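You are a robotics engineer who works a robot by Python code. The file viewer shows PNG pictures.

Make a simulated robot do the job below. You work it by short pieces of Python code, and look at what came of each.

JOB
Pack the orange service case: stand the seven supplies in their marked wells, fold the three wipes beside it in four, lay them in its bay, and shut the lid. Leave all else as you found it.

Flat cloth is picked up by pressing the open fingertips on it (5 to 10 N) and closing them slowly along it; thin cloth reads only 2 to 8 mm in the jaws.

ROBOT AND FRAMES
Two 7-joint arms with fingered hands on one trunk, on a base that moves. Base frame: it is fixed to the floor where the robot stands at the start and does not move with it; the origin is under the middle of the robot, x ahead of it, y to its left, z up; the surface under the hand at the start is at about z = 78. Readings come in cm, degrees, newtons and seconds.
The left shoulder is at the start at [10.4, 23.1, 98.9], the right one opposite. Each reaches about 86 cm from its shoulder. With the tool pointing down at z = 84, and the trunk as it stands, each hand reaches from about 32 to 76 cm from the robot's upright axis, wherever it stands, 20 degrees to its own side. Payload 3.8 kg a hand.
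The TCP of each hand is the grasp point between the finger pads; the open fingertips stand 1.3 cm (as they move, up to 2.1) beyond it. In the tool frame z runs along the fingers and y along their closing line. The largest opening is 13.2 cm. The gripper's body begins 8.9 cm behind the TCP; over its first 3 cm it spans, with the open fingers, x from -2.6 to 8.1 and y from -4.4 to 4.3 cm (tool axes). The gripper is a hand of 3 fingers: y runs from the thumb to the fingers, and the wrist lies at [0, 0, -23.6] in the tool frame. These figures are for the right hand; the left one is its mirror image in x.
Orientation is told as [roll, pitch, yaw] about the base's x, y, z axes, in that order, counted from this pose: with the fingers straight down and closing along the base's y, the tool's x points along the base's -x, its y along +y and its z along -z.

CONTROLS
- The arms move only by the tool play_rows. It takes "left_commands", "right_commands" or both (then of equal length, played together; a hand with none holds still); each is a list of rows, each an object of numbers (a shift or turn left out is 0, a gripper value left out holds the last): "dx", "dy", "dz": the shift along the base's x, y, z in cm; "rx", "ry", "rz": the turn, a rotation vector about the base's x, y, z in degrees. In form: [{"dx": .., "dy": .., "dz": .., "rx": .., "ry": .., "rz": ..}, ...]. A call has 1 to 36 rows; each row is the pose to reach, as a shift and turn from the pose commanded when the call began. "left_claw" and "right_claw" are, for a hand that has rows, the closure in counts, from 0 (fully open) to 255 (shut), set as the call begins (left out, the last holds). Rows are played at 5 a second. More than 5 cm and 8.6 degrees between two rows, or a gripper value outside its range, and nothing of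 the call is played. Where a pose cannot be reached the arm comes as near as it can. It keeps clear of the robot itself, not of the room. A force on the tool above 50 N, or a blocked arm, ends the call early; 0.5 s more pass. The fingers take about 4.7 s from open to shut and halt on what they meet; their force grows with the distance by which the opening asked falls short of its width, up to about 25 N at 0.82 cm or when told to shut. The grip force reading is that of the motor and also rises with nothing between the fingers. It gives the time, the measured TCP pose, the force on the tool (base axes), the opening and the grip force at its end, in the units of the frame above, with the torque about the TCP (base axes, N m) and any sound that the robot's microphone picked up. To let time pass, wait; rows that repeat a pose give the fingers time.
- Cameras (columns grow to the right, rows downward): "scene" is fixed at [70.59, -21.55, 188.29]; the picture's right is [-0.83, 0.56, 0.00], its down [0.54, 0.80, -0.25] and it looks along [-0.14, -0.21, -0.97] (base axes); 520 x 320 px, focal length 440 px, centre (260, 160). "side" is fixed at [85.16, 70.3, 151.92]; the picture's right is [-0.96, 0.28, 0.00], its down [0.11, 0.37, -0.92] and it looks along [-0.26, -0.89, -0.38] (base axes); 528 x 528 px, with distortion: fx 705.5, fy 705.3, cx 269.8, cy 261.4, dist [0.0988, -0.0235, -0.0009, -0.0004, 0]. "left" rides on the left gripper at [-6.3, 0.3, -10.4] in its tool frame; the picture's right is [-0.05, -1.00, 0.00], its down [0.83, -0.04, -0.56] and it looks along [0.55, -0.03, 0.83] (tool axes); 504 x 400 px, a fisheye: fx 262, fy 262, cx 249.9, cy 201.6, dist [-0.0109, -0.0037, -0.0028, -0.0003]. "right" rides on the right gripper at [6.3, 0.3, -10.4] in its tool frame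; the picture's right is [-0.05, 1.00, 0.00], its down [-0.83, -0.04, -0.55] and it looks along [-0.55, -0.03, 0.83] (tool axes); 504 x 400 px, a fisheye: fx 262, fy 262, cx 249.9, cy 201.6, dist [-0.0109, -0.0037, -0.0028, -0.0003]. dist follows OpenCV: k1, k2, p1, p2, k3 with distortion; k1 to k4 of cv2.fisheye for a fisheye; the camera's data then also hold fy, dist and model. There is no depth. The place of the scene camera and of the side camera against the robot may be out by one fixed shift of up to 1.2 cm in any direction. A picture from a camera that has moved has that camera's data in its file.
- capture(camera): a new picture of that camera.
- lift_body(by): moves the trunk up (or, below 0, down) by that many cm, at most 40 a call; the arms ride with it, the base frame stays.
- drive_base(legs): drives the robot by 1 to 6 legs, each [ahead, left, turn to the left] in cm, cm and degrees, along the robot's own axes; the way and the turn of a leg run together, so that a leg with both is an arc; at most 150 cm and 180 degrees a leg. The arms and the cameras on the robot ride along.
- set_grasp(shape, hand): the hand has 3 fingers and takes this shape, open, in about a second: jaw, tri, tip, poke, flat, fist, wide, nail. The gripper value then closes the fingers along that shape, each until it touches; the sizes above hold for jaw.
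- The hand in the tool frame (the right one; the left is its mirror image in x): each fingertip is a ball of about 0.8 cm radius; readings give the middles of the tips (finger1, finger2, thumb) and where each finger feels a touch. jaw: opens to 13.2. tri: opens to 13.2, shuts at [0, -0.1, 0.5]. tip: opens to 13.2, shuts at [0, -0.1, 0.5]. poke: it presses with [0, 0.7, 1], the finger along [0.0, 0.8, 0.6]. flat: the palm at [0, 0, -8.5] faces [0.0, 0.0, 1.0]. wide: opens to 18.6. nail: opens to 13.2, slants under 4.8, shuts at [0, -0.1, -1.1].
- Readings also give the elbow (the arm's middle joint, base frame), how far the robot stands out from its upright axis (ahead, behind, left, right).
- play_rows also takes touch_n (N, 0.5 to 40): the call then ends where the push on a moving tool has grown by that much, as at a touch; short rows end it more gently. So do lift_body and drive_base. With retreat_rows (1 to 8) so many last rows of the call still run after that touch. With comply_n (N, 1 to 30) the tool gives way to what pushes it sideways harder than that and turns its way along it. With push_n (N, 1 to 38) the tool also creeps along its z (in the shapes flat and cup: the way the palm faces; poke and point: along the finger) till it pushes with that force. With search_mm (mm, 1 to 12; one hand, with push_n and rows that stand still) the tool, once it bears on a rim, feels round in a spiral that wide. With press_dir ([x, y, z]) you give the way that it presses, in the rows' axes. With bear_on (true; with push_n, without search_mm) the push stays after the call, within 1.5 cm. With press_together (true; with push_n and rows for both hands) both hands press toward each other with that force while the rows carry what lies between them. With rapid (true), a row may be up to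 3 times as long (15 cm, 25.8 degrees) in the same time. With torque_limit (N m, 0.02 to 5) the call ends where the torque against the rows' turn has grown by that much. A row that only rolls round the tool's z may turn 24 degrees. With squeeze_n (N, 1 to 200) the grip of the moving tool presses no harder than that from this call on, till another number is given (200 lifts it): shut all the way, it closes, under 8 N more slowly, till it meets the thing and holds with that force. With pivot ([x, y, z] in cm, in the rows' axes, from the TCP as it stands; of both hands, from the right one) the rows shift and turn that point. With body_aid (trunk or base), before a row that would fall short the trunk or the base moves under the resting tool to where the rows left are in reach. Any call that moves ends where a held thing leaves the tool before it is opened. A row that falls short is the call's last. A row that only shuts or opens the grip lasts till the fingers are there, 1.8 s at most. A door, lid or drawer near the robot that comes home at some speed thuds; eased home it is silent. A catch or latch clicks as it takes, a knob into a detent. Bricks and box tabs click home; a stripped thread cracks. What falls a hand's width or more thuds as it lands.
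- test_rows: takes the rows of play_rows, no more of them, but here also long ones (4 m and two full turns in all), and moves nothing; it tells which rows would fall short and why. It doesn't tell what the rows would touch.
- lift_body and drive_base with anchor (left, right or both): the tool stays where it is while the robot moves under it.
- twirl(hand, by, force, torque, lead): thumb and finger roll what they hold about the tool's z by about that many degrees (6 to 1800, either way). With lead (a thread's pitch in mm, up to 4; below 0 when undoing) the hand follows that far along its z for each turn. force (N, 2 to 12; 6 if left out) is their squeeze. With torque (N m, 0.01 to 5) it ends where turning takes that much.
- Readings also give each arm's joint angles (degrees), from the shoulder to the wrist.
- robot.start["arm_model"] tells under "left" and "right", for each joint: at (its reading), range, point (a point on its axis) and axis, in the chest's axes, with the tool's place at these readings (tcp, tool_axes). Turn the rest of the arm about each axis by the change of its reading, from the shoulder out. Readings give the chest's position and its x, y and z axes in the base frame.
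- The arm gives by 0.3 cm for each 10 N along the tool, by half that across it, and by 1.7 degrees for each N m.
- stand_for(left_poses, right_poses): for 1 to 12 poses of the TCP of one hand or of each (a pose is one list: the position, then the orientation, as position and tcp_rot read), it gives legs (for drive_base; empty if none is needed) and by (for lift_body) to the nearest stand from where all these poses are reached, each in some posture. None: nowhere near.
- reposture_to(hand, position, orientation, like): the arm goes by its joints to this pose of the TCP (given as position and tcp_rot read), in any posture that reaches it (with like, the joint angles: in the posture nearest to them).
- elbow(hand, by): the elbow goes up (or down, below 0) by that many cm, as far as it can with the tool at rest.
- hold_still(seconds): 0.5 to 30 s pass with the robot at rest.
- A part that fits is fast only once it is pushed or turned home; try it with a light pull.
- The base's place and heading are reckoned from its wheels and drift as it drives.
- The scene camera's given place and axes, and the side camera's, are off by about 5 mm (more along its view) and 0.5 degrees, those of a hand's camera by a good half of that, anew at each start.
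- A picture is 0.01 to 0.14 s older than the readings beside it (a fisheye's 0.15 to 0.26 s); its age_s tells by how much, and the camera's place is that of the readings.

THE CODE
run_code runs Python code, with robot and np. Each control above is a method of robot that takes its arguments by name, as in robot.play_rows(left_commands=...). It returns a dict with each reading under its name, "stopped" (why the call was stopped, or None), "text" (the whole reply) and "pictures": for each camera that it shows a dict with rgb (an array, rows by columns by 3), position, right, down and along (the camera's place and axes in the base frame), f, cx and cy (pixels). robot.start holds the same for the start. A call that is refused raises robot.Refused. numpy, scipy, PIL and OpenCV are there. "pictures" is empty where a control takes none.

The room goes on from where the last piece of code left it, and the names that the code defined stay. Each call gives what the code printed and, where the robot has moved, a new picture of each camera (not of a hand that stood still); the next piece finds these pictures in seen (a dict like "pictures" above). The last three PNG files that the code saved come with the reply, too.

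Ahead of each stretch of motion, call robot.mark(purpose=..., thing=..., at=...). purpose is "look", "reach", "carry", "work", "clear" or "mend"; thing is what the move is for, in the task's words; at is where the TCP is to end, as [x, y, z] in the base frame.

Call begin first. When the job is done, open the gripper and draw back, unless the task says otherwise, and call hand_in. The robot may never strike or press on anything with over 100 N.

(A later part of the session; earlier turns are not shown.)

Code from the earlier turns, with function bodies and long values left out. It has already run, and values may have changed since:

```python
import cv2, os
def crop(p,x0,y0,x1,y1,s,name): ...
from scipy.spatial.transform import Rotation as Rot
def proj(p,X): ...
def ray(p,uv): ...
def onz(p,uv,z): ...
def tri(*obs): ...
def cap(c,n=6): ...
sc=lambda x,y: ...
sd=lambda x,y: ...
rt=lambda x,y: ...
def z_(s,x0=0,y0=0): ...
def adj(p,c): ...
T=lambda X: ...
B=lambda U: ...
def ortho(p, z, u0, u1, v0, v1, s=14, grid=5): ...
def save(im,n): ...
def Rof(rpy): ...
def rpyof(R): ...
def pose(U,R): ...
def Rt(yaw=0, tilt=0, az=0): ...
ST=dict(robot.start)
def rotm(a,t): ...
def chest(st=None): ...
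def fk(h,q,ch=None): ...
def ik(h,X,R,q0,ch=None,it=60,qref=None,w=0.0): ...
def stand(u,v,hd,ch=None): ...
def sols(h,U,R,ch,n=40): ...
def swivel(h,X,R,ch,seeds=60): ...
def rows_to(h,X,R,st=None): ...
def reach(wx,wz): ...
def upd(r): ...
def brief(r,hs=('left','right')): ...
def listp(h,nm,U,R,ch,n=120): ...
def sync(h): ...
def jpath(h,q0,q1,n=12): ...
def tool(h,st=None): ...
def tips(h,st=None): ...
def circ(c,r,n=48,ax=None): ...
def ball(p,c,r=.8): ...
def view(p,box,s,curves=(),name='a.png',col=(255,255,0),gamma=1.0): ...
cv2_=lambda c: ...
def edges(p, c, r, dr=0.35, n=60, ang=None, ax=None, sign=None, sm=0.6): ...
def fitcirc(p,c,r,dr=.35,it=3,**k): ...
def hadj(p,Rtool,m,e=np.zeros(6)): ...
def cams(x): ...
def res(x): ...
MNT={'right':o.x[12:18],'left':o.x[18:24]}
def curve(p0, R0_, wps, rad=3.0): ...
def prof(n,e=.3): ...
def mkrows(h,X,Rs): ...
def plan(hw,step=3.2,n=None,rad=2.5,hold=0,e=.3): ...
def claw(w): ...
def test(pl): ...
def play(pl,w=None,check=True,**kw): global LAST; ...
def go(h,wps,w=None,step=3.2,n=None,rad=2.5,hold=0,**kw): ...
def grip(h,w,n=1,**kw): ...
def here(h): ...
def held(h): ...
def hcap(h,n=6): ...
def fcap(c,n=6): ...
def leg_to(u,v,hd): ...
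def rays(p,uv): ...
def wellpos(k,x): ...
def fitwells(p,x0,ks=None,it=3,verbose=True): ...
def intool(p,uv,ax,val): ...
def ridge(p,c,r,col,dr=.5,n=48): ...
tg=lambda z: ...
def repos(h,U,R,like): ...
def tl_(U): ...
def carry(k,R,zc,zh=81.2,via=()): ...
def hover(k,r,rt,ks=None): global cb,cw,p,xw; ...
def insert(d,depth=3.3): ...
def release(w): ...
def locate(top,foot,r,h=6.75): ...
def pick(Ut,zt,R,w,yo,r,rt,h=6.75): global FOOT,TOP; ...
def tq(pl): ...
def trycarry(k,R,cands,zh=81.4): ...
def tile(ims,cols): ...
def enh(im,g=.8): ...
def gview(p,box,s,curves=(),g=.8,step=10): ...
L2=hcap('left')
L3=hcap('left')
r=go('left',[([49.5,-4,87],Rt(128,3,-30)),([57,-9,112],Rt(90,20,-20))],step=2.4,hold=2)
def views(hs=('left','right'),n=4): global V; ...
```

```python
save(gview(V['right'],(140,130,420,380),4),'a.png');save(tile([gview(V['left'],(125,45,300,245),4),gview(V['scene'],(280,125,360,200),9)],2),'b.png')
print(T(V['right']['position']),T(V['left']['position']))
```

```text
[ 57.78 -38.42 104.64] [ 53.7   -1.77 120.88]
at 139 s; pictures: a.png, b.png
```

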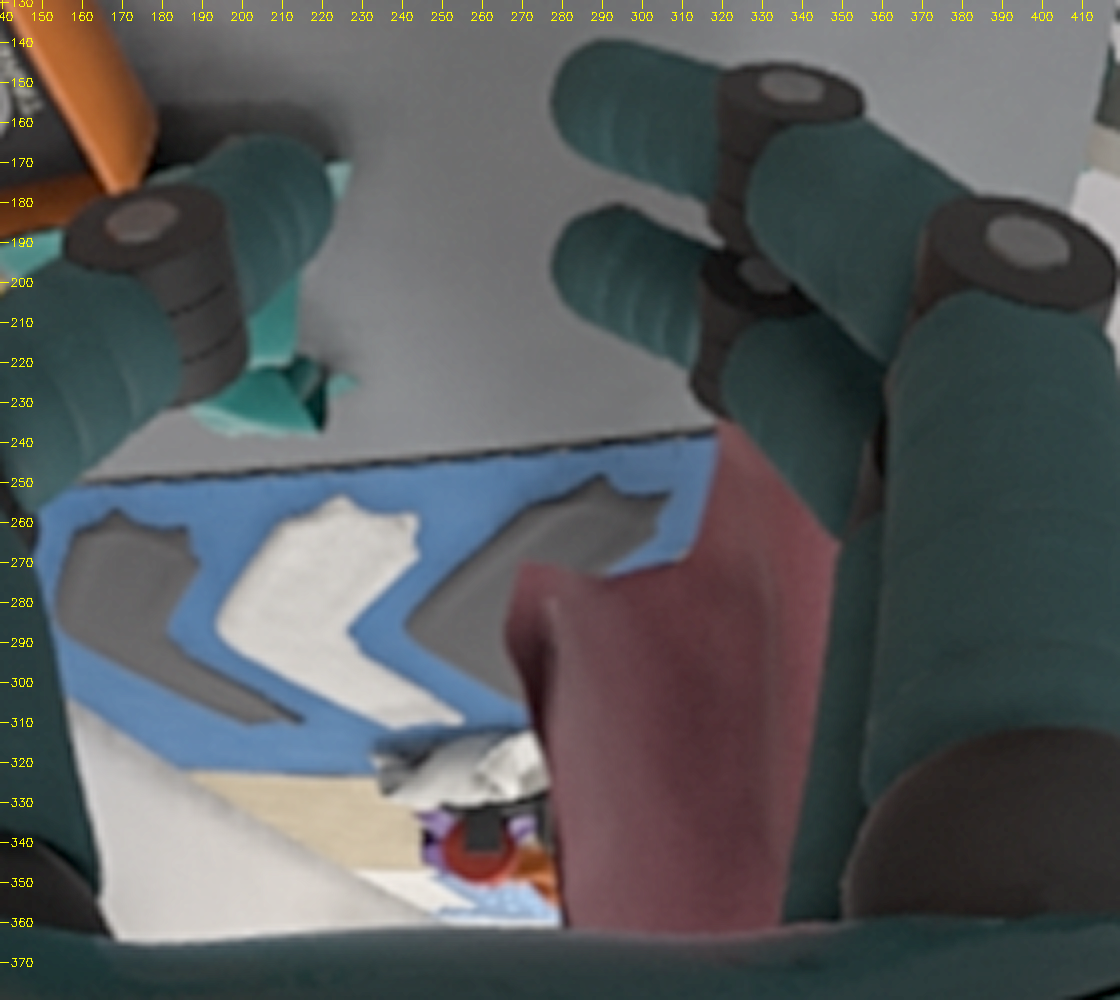

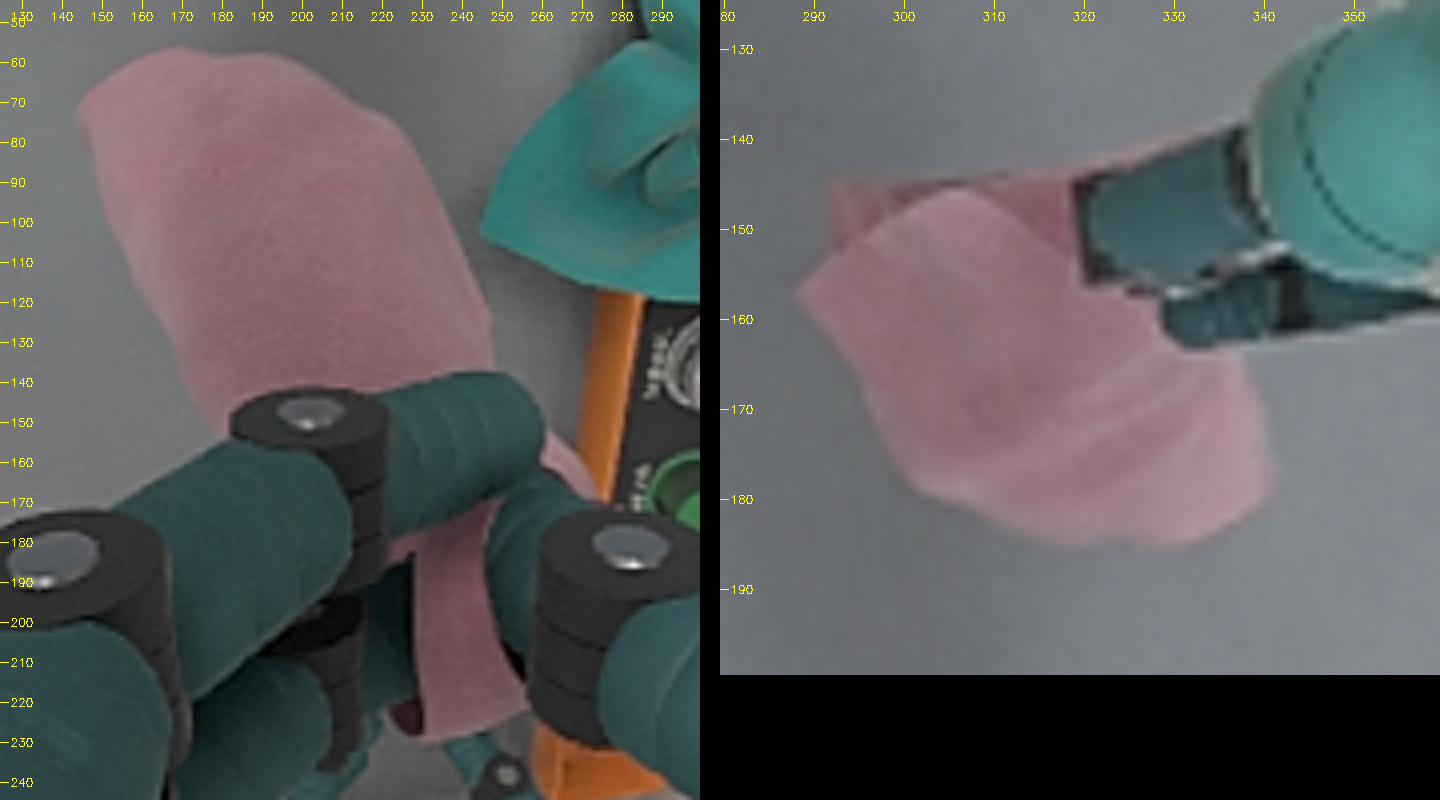

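```python
def tr(**k):
    X,e=tri(*[(V[n],uv) for n,uv in k.items()]);return T(X),e
print('bottom',tr(side=(333,368),left=(144,72),scene=(341,178)))
print('b2',tr(side=(280,337),left=(222,74),scene=(302,178)))
print('c',tr(side=(274,307),scene=(288,157)),tr(side=(274,307),scene=(292,145)),tr(right=(270,270),scene=(288,157)),tr(right=(270,270),scene=(292,145)),tr(right=(266,287),side=(274,307)))
def epi(src,uv,zs=np.linspace(78,115,38)): return np.array([onz(V[src],uv,z) for z in zs])
def epid(src,uv,d0,d1): return V[src]['position']+np.outer(np.linspace(d0,d1,30),ray(V[src],uv))
cvs=[epid('right',(270,270),15,45),epid('right',(312,267),15,45),epid('right',(320,236),15,45)]
save(tile([gview(V['side'],(255,210,350,385),6,cvs),gview(V['scene'],(270,115,360,200),8,cvs)],2),'a.png')
im=V['side']['rgb'][215:380,260:345].astype(float);im=np.clip((im-[95,50,60])*[3,4,4],0,255).astype(np.uint8);save(cv2.resize(im,None,fx=7,fy=7,interpolation=cv2.INTER_CUBIC),'b.png')
```

```text
bottom (array([51.12, -8.77, 85.79]), [0.28, 0.41, 0.59])
b2 (array([60.64, -8.93, 91.06]), [0.33, 0.07, 0.33])
c (array([ 62.83, -13.38,  94.53]), [0.13, 0.13]) (array([ 62.28, -16.  ,  93.46]), [0.78, 0.78]) (array([ 62.36, -13.78,  92.5 ]), [0.4, 0.4]) (array([ 61.56, -16.13,  93.71]), [0.0, 0.0]) (array([ 62.58, -13.55,  94.42]), [0.15, 0.15])
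at 139 s; pictures: a.png, b.png
```

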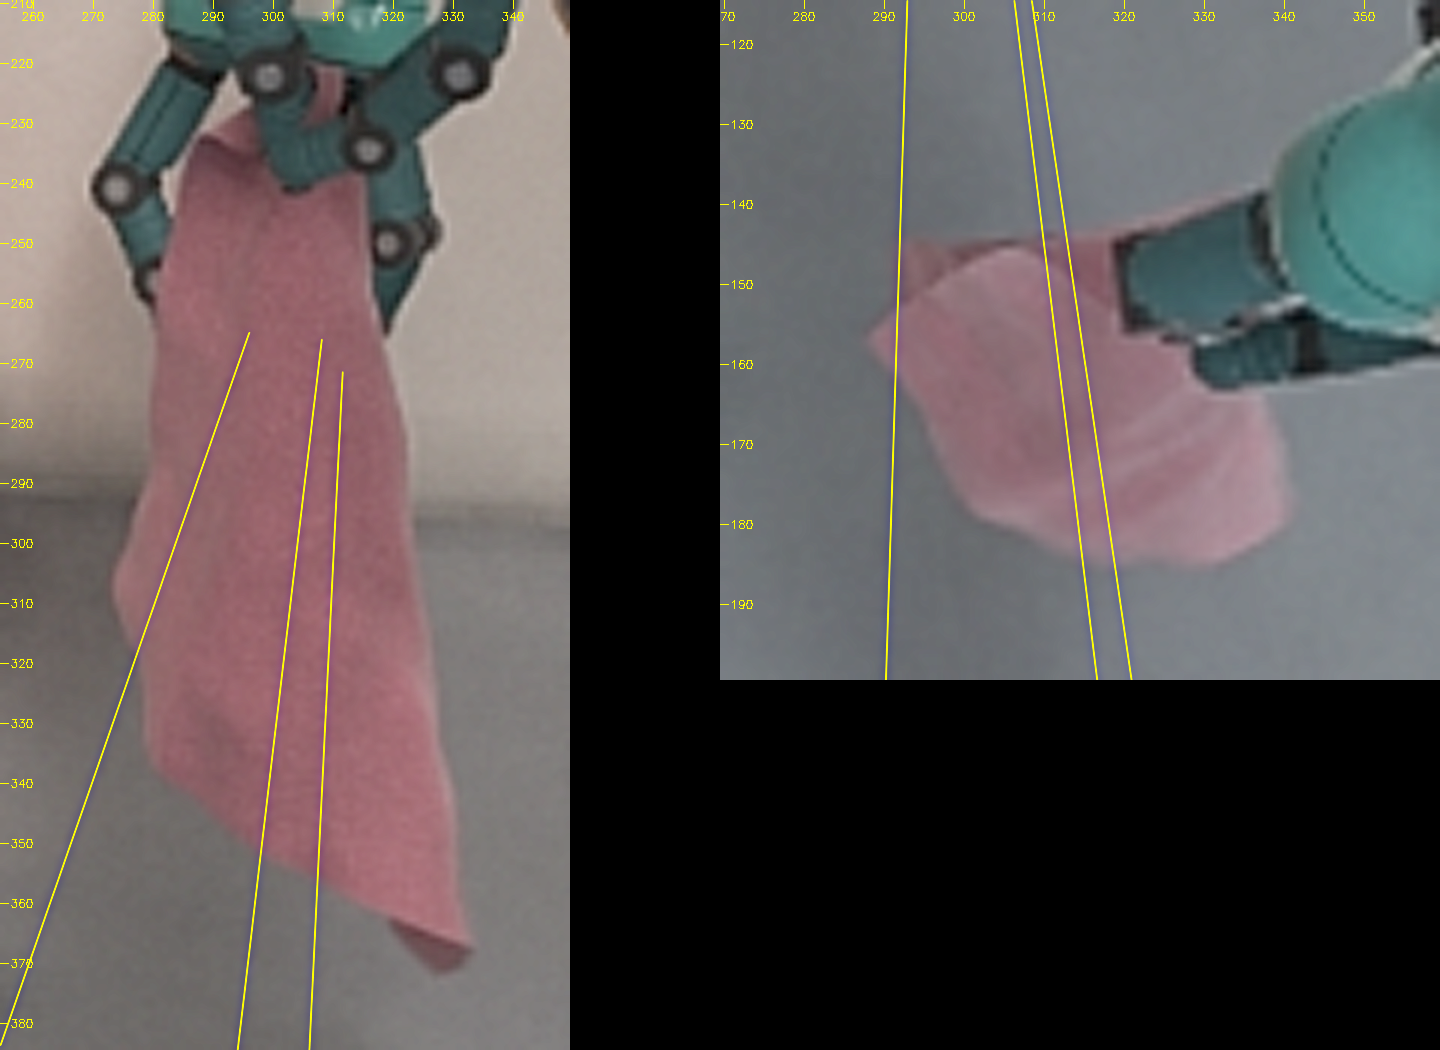

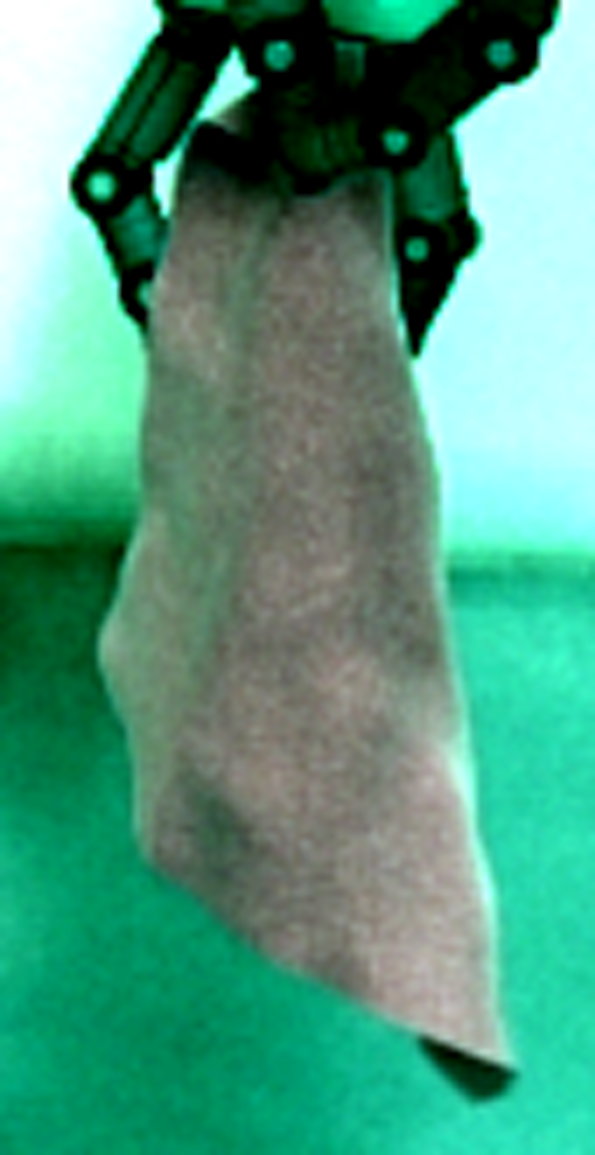

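```python
C1_=np.array([61.6,-16.1,93.7]);Pl=T(ST['left_position']);rot=-80
Mz=Rot.from_euler('z',rot,degrees=True).as_matrix();Pn=np.array([62,-8,112.]);Cn=Pn+Mz@(C1_-Pl);print(Cn)
Rl=Rt(90+rot,20,-20+rot);Rr_=Rt(100,75,100);zt=T(Rr_[:,2])
wl=[(Pn,Rl)];wr=[(Cn-8*zt+[0,0,1],Rr_)]
pl=plan({'left':wl,'right':wr},n=22);print(test(pl))
robot.mark(purpose='reach',thing='pink wipe',at=[float(x) for x in B(Cn)])
brief(robot.set_grasp(shape='tri',hand='right'),['right'])
play(plan({'left':wl,'right':wr},n=22,hold=3),w={'right':2.5})
views();save(gview(V['right'],(120,20,400,330),4,[B(Cn)[None]]),'a.png')
save(tile([gview(V['side'],(225,210,350,385),5,[B(Cn)[None]]),gview(V['scene'],(250,100,350,200),7,[B(Cn)[None]])],2),'b.png')
```

```text
[ 55.8  -13.81  93.8 ]
True
t 140.0 stopped: None {}
  right U [ 59.99 -29.95  96.02] rpyT [ -2.6 -15.   80. ] F [ 0.2 -0.  -0.2] w 13.1 g 0.0 q [ 63 129 -40 113 -47  68  28] elb [ 29. -44. 123.]
t 145.2 stopped: None {}
  left U [ 61.93  -8.01 111.9 ] rpyT [-18.9   6.8   8.8] F [-0.3  0.2  0. ] w 0.0 g 24.8 q [142  17 -61  52 -66  97 -12] elb [ 49.  23. 122.]
  right U [ 57.1  -21.37  96.83] rpyT [  0.7 -74.9  99.2] F [-0.2 -0.1  0.9] w 2.5 g 0.0 q [ 72 114 -71 101   5  81 -27] elb [ 34. -47. 116.]
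at 145 s; pictures: scene, right, left, side, a.png, b.png
```

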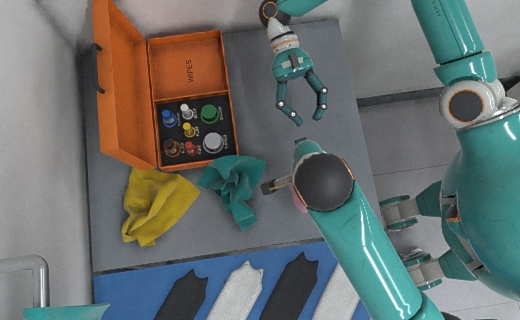

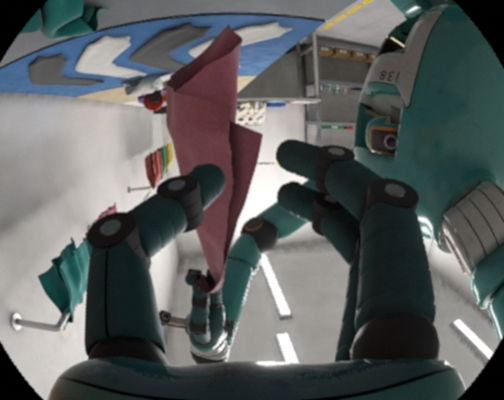

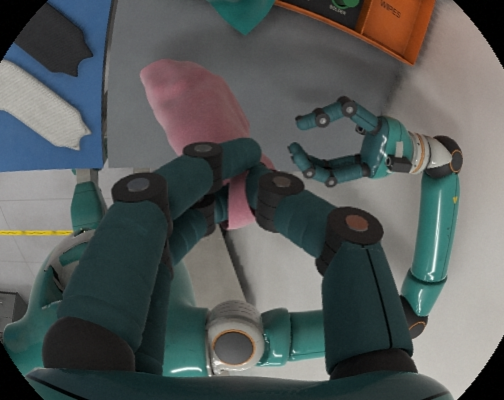

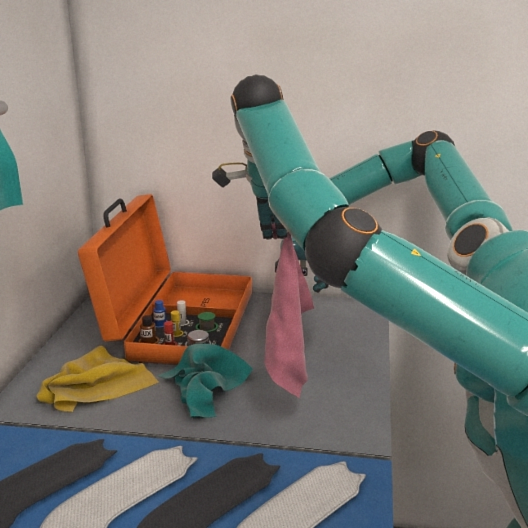

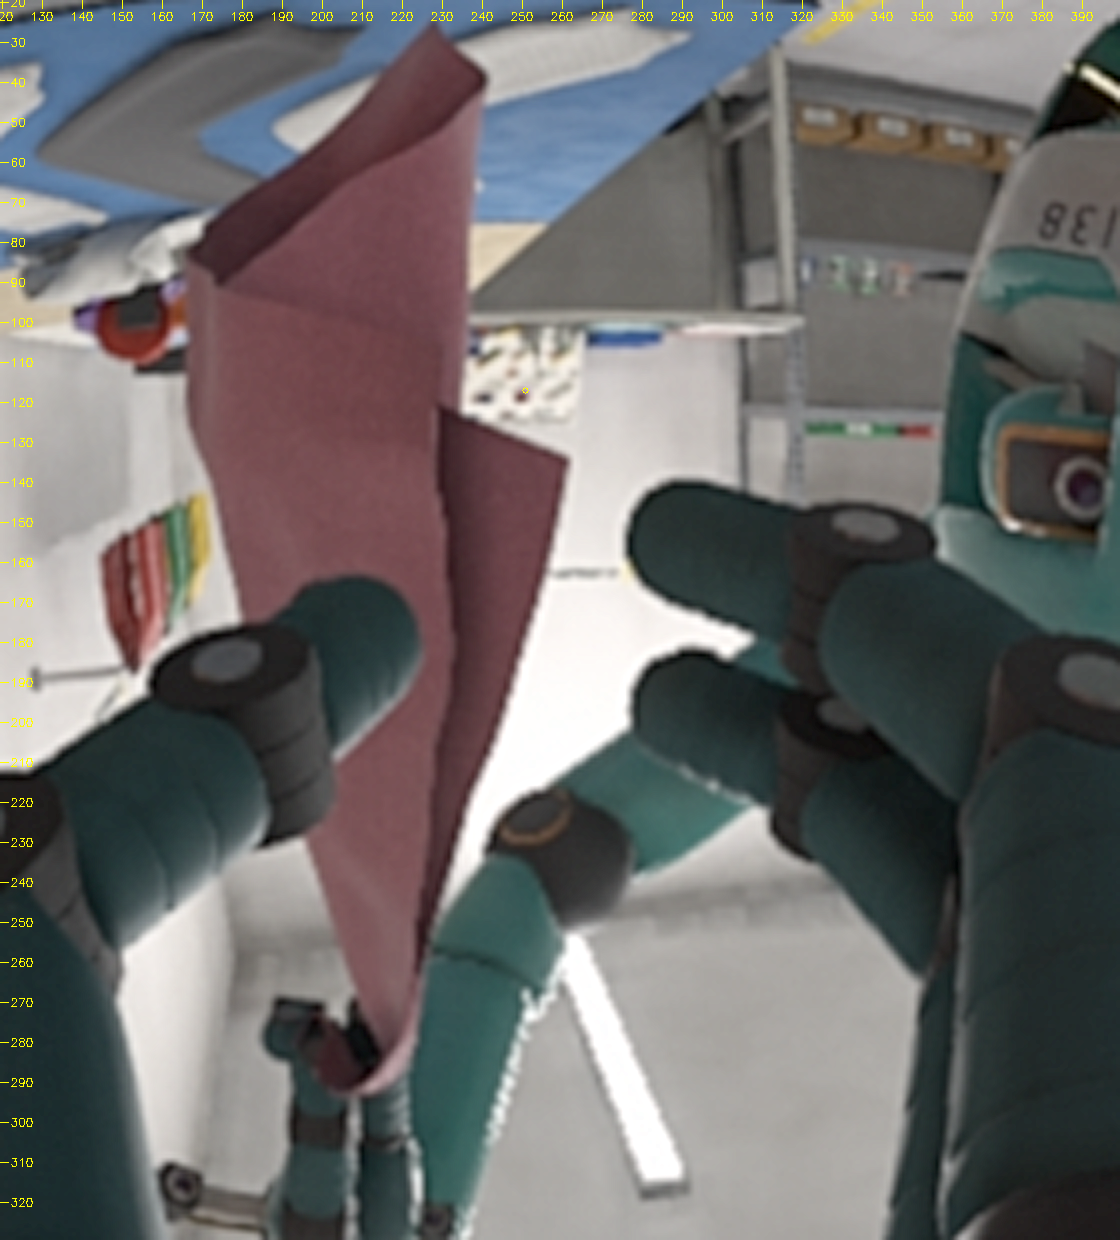

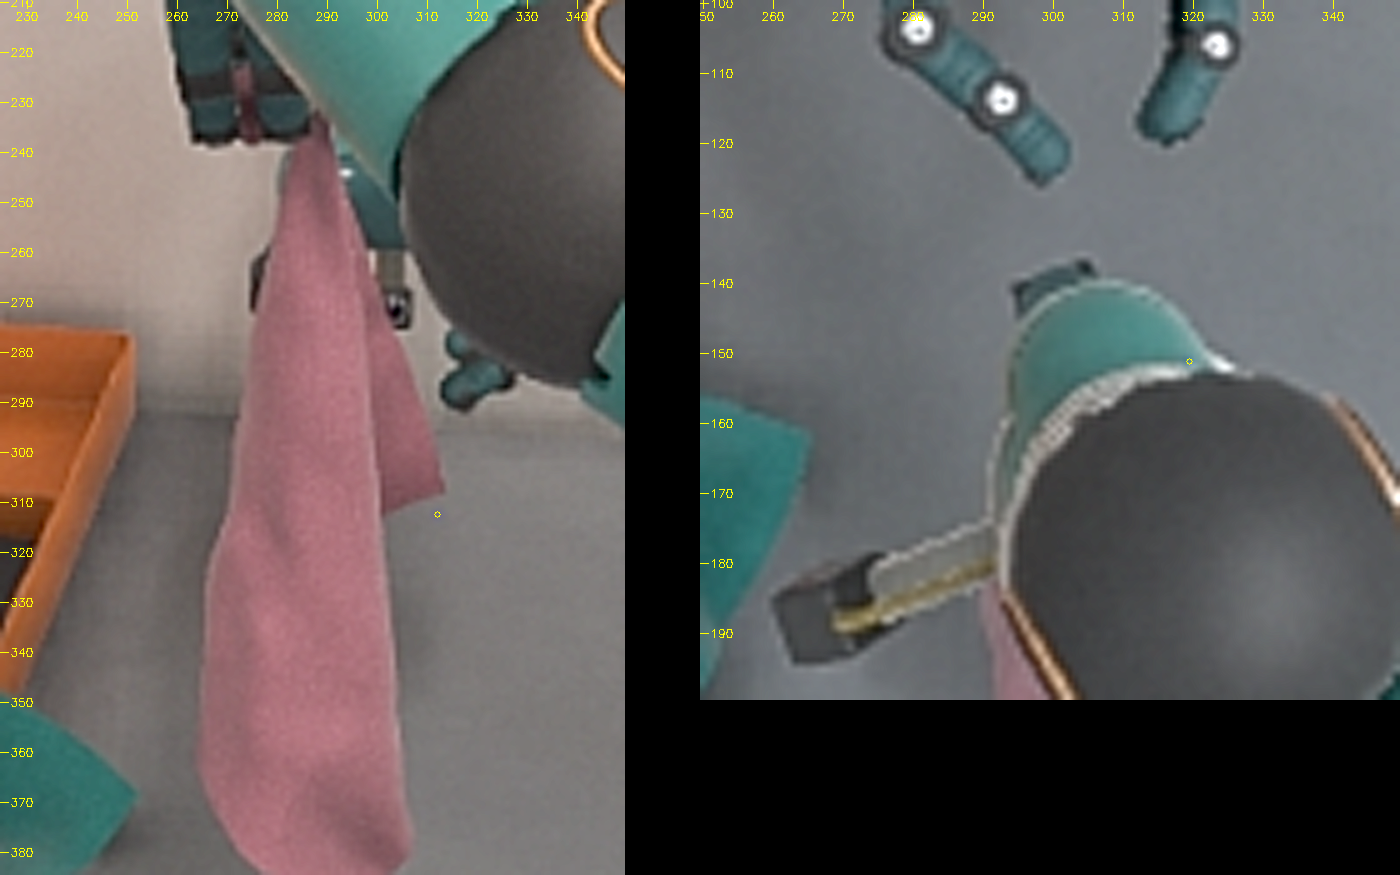

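```python
print(tr(right=(262,134),side=(313.5,308)),T(V['right']['position']))
for a,b in[((262,134),(313.5,308))]:
    X=tr(right=a,side=b)[0];print(proj(V['left'],B(X)),proj(V['scene'],B(X)))
def plane(n,a,b):
    m=np.cross(ray(V[n],a),ray(V[n],b));return m/np.linalg.norm(m)
d=np.cross(plane('right',(262,134),(229,121)),plane('side',(313.5,308),(301,312.3)));print('bottom edge',T(d/np.linalg.norm(d)),np.linalg.norm(d))
d=np.cross(plane('right',(262,134),(245,197)),plane('side',(313.5,308),(304,275)));print('side edge',T(d/np.linalg.norm(d)),np.linalg.norm(d))
print('lowest',tr(right=(228,26),side=(300,397),left=(146,70)),tr(right=(241,38),side=(306,378)))
cvs=[epid('right',(262,134),12,30),epid('right',(229,121),12,30),epid('right',(167,84),12,30),epid('right',(228,26),12,30),epid('right',(241,38),12,30)]
save(tile([gview(V['side'],(250,230,335,405),6,cvs),gview(V['left'],(125,45,320,245),4.5,cvs)],2),'a.png')
im=V['right']['rgb'][15:300,155:275].astype(float);im=np.clip((im-[50,25,30])*[2.5,3.5,3.5],0,255).astype(np.uint8);save(cv2.resize(im,None,fx=4.5,fy=4.5,interpolation=cv2.INTER_CUBIC)[::-1,::-1].copy(),'b.png')
```

```text
(array([ 55.23, -13.35,  95.06]), [0.3, 0.3]) [ 58.93 -33.17  93.59]
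[[230.75 144.74]] [[323.16 151.3 ]]
bottom edge [-0.9   0.01  0.43] 0.4036024352148885
side edge [-0.16  0.97  0.19] 0.03204649950619692
lowest (array([57.69, -3.09, 82.37]), [1.67, 1.12, 2.78]) (array([55.44, -5.66, 85.1 ]), [0.43, 0.43])
at 145 s; pictures: a.png, b.png
```

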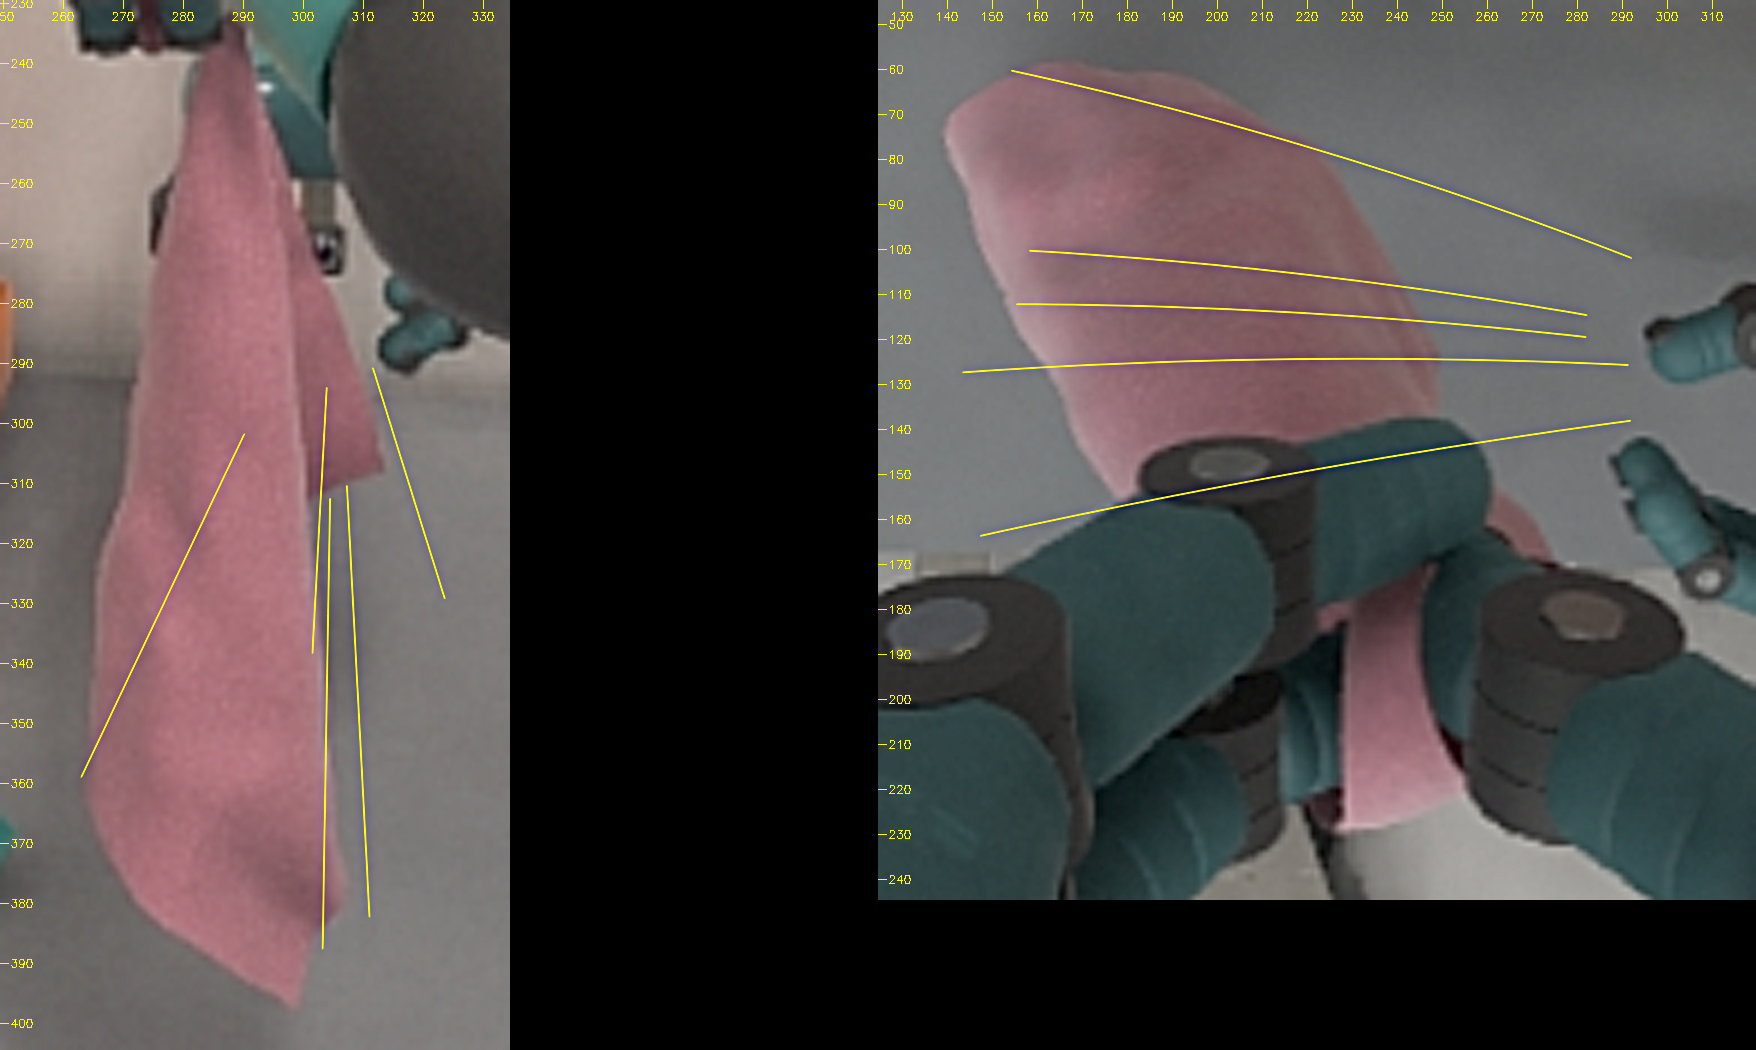

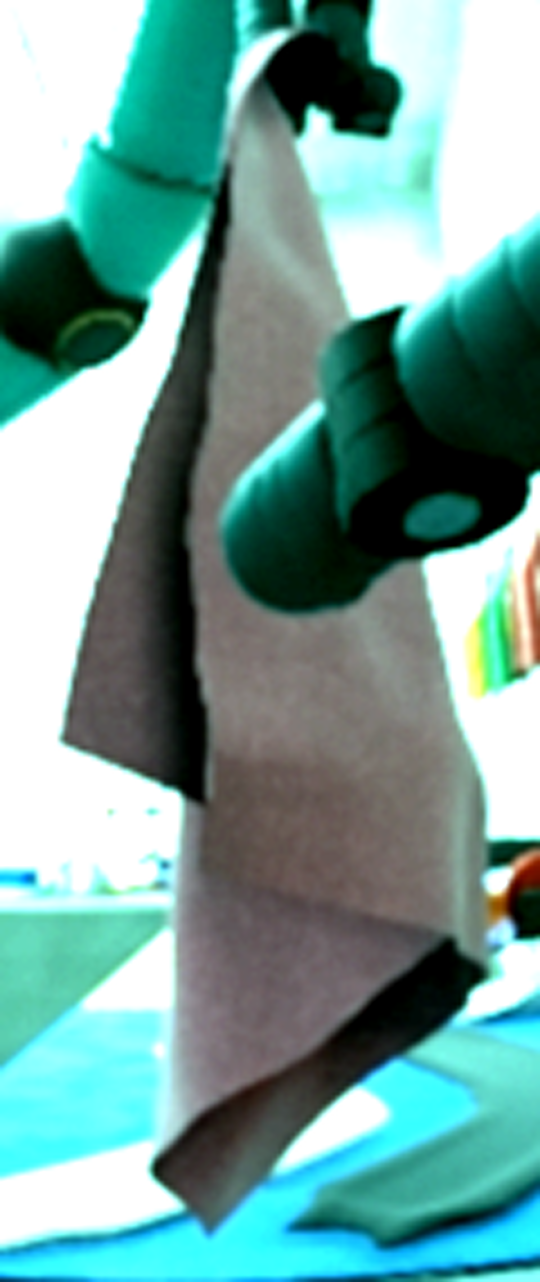

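```python
P1=np.array([56.95,-8.98,111.9]);P2=T(ST['left_position']);M=Rot.from_euler('z',-79.9,degrees=True).as_matrix()
Rr_prev=Rof([-2.6,-15.0,55.0]);pprev=dict(V['right']);Pc,Rc=V['right']['tool'];Pp=np.array([41.71,-52.49,96.03]);D=Rr_prev@Rc.T
pprev['position']=Pp+D@(V['right']['position']-Pc)
for a in('right','down','along'): pprev[a]=D@V['right'][a]
def moved(p):
    q=dict(p);q['position']=B(P2)+M@(p['position']-B(P1))
    for a in('right','down','along'): q[a]=M@p[a]
    return q
for uv in[(277,279),(270,270)]:
    X,e=tri((moved(pprev),uv),(V['right'],(262,134)),(V['side'],(313.5,308)));print('flap',uv,T(X),e)
    X,e=tri((moved(pprev),uv),(V['right'],(229,107)));print('front',uv,T(X),e)
X,e=tri((moved(V['scene']),(292,145)),(V['right'],(262,134)),(V['side'],(313.5,308)));print(T(X),e)
X,e=tri((moved(V['scene']),(292,145)),(V['right'],(229,107)));print(T(X),e)
```

```text
flap (277, 279) [ 55.2  -13.25  95.05] [0.08, 0.3, 0.31]
front (277, 279) [ 57.51 -13.18  93.39] [0.52, 0.52]
flap (270, 270) [ 55.19 -13.91  94.64] [0.54, 0.48, 0.37]
front (270, 270) [ 57.37 -13.85  92.96] [0.03, 0.03]
[ 55.53 -13.9   94.83] [0.47, 0.55, 0.15]
[ 56.47 -13.71  93.18] [0.91, 0.91]
at 145 s; pictures: none, as the robot has not moved
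```

```python
C2=np.array([55.2,-13.3,95.05]);M=Rot.from_euler('z',75,degrees=True).as_matrix();Pn=np.array([56,-7,112.]);Cn=Pn+M@(C2-P2);print(Cn)
Rl=Rt(85,20,-25);Rr_=Rt(75,75,75);zt=T(Rr_[:,2])
play(plan({'left':[(Pn,Rl)],'right':[(Cn-4.5*zt+[0,0,1.3],Rr_)]},n=15,hold=3))
views();save(gview(V['right'],(160,20,340,300),4.5,[B(Cn)[None]]),'a.png')
save(tile([gview(V['side'],(245,210,350,385),5,[B(Cn)[None]]),gview(V['scene'],(260,100,350,200),8,[B(Cn)[None]])],2),'b.png')
```

```text
[ 59.37 -14.87  95.15]
t 148.9 stopped: None {}
  left U [ 55.98  -7.01 111.88] rpyT [-19.1   6.9  83.4] F [-0.1  0.   0.3] w 0.0 g 25.2 q [155  25 -73  83 -72  88  83] elb [ 46.  26. 128.]
  right U [ 58.19 -19.01  97.61] rpyT [  1.5 -75.1  73.6] F [-0.2 -0.1  0.6] w 2.5 g 0.0 q [ 71 128 -77 121  23  56 -35] elb [ 28. -46. 121.]
at 149 s; pictures: scene, right, left, side, a.png, b.png
```

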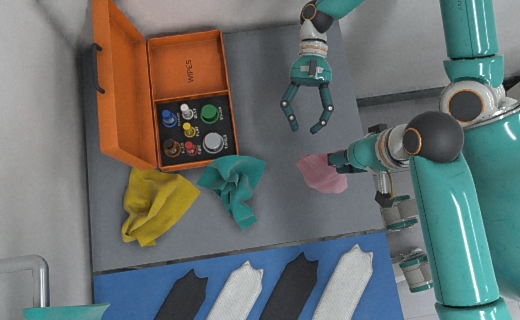

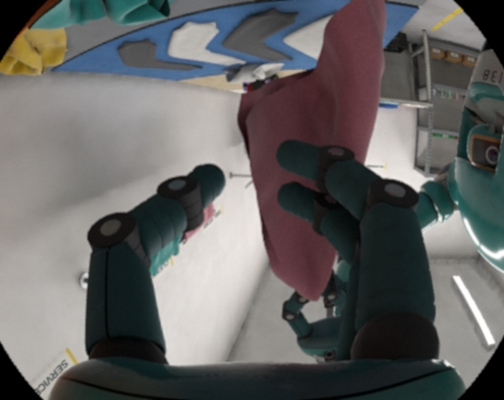

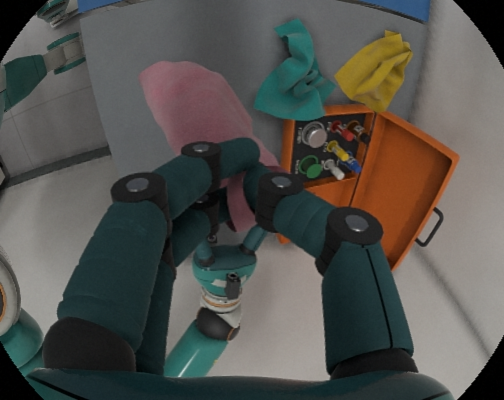

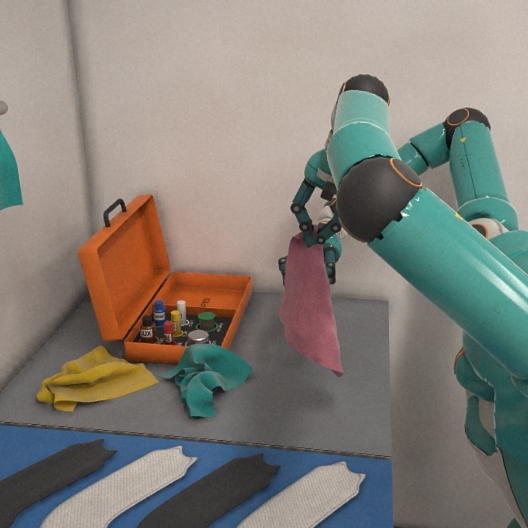

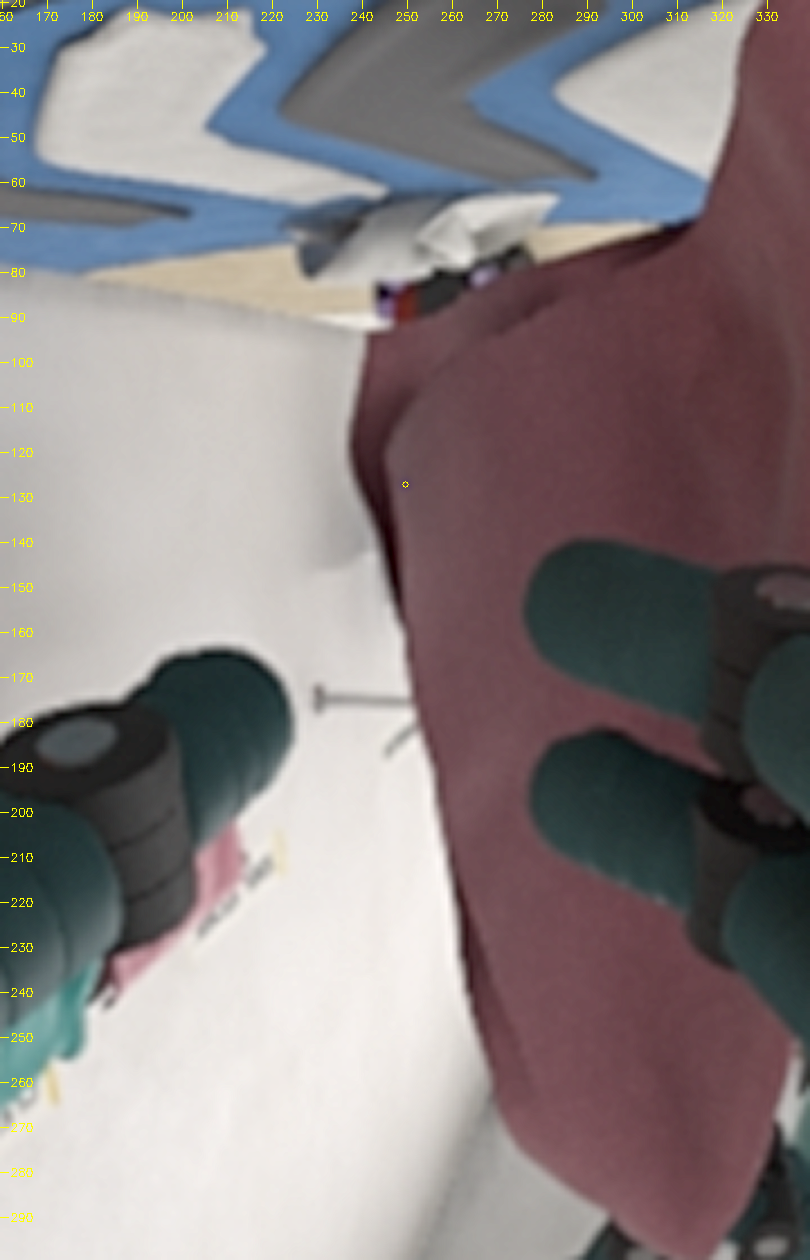

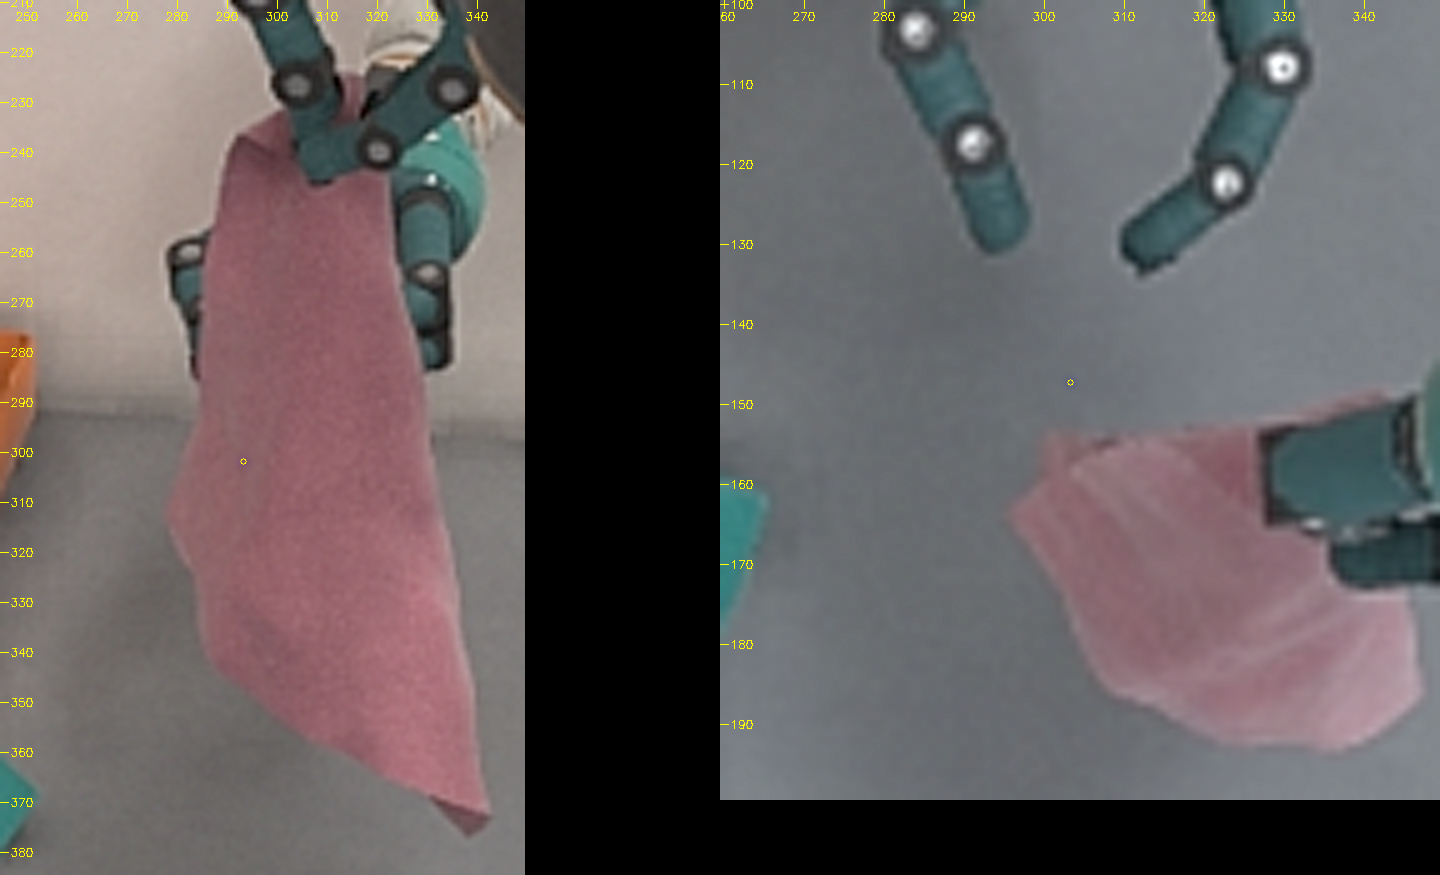

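```python
V3=dict(V)
for uv in[(245,120),(241,93),(237,120)]:
    print(uv,[ (T(X).round(1).tolist(),proj(V['scene'],X)[0].round(1).tolist()) for X in V['right']['position']+np.outer([15,17,19],ray(V['right'],uv))])
cvs=[epid('right',uv,12,24) for uv in[(245,120),(241,93),(237,120),(312,70)]]
sc_=fcap('scene',16)
def stretch(p,box,s,lo,g):
    x0,y0,x1,y1=box;im=np.clip((p['rgb'][y0:y1,x0:x1].astype(float)-lo)*g,0,255).astype(np.uint8);return cv2.resize(im,None,fx=s,fy=s,interpolation=cv2.INTER_CUBIC)
save(tile([gview(sc_,(288,138,335,180),14,cvs,step=5),stretch(sc_,(288,138,335,180),14,[90,60,70],2.5)],2),'a.png')
rr=hcap('right',12);save(stretch(rr,(225,40,335,200),7,[45,20,25],3.5),'b.png')
print([proj(V['scene'],t)[0] for t in tips('right')],[proj(V['scene'],t)[0] for t in tips('left')])
```

```text
(245, 120) [([59.3, -16.1, 94.7], [302.6, 142.4]), ([59.8, -14.2, 94.7], [301.5, 151.0]), ([60.4, -12.3, 94.7], [300.4, 159.7])]
(241, 93) [([59.4, -16.2, 93.1], [301.4, 144.1]), ([60.0, -14.3, 92.9], [300.2, 152.8]), ([60.5, -12.4, 92.8], [299.0, 161.6])]
(237, 120) [([59.7, -16.3, 94.6], [300.6, 142.1]), ([60.3, -14.4, 94.7], [299.2, 150.7]), ([61.0, -12.5, 94.7], [297.8, 159.4])]
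[array([314.97, 128.84]), array([316.14, 127.67]), array([296.53, 125.82])] [array([337.88, 168.18]), array([337.95, 154.81]), array([336.86, 161.21])]
at 149 s; pictures: a.png, b.png
```

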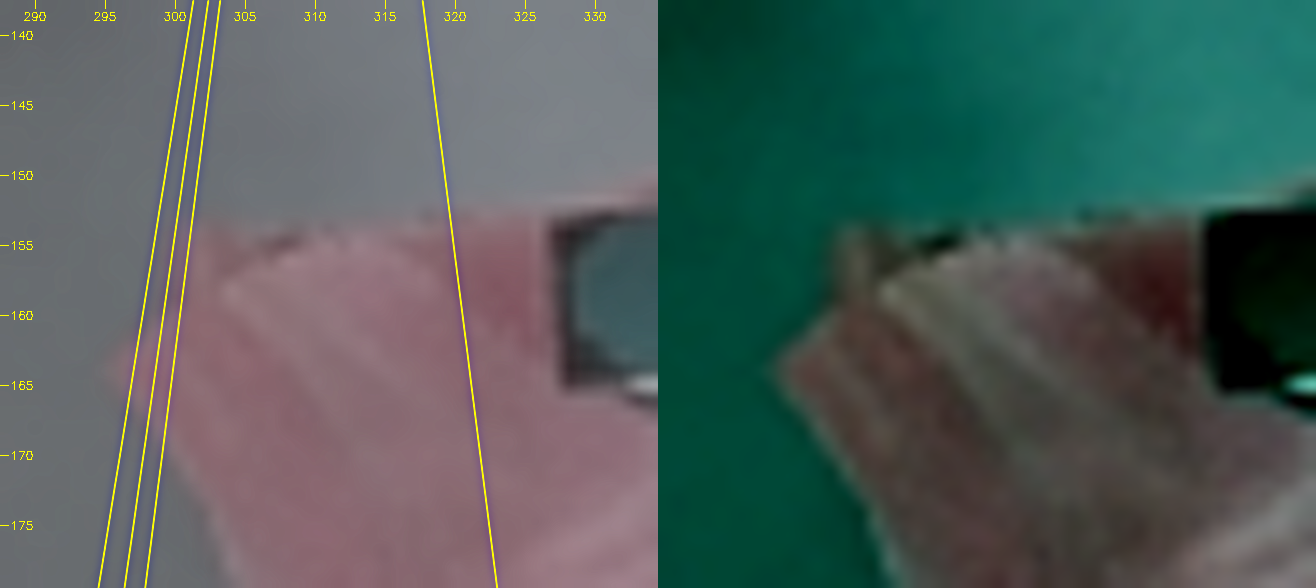

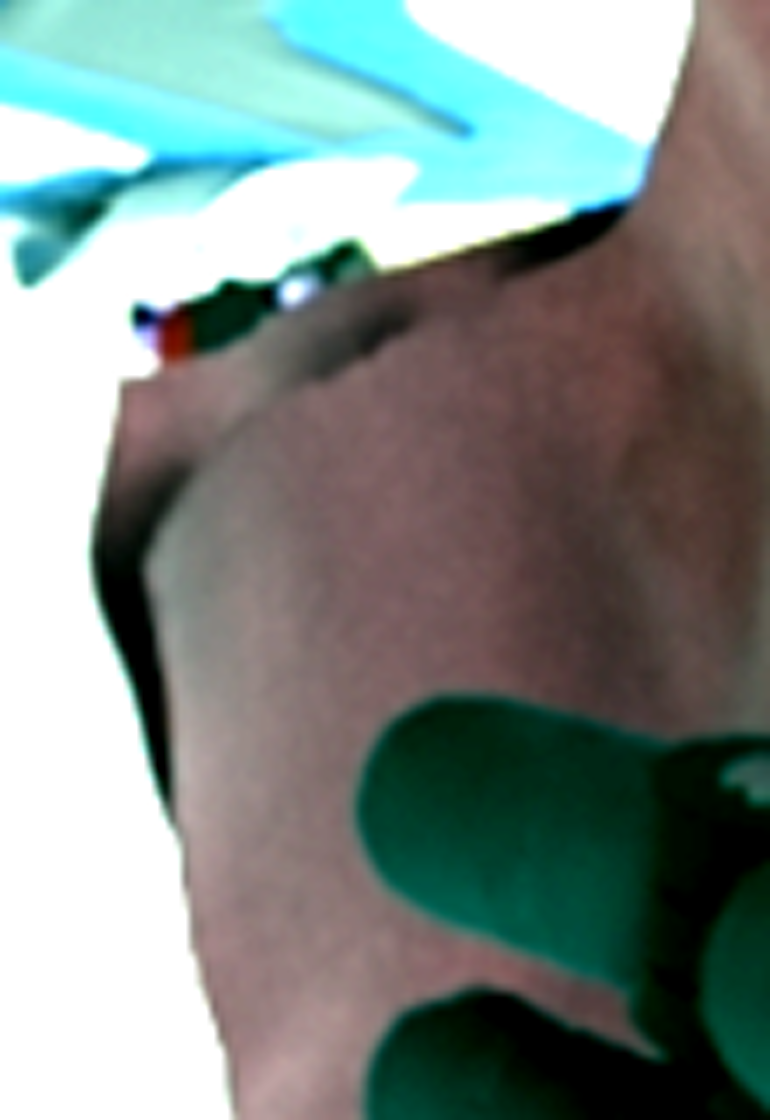

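```python
Ut=np.array([60.05,-13.05,95.8])-T(Rr_@[0,0,.5])
go('right',[(Ut,None)],n=8,hold=1)
views();save(tile([gview(V['right'],(160,40,340,300),4),gview(fcap('scene',10),(280,125,335,180),12,step=5)],2),'a.png')
```

```text
t 150.8 stopped: None {}
  right U [ 59.97 -13.44  95.94] rpyT [  1.3 -75.   73.9] F [-0.1  0.   0.6] w 2.5 g 0.0 q [ 72 121 -73 125  24  43 -34] elb [ 32. -46. 119.]
at 151 s; pictures: scene, right, side, a.png
```

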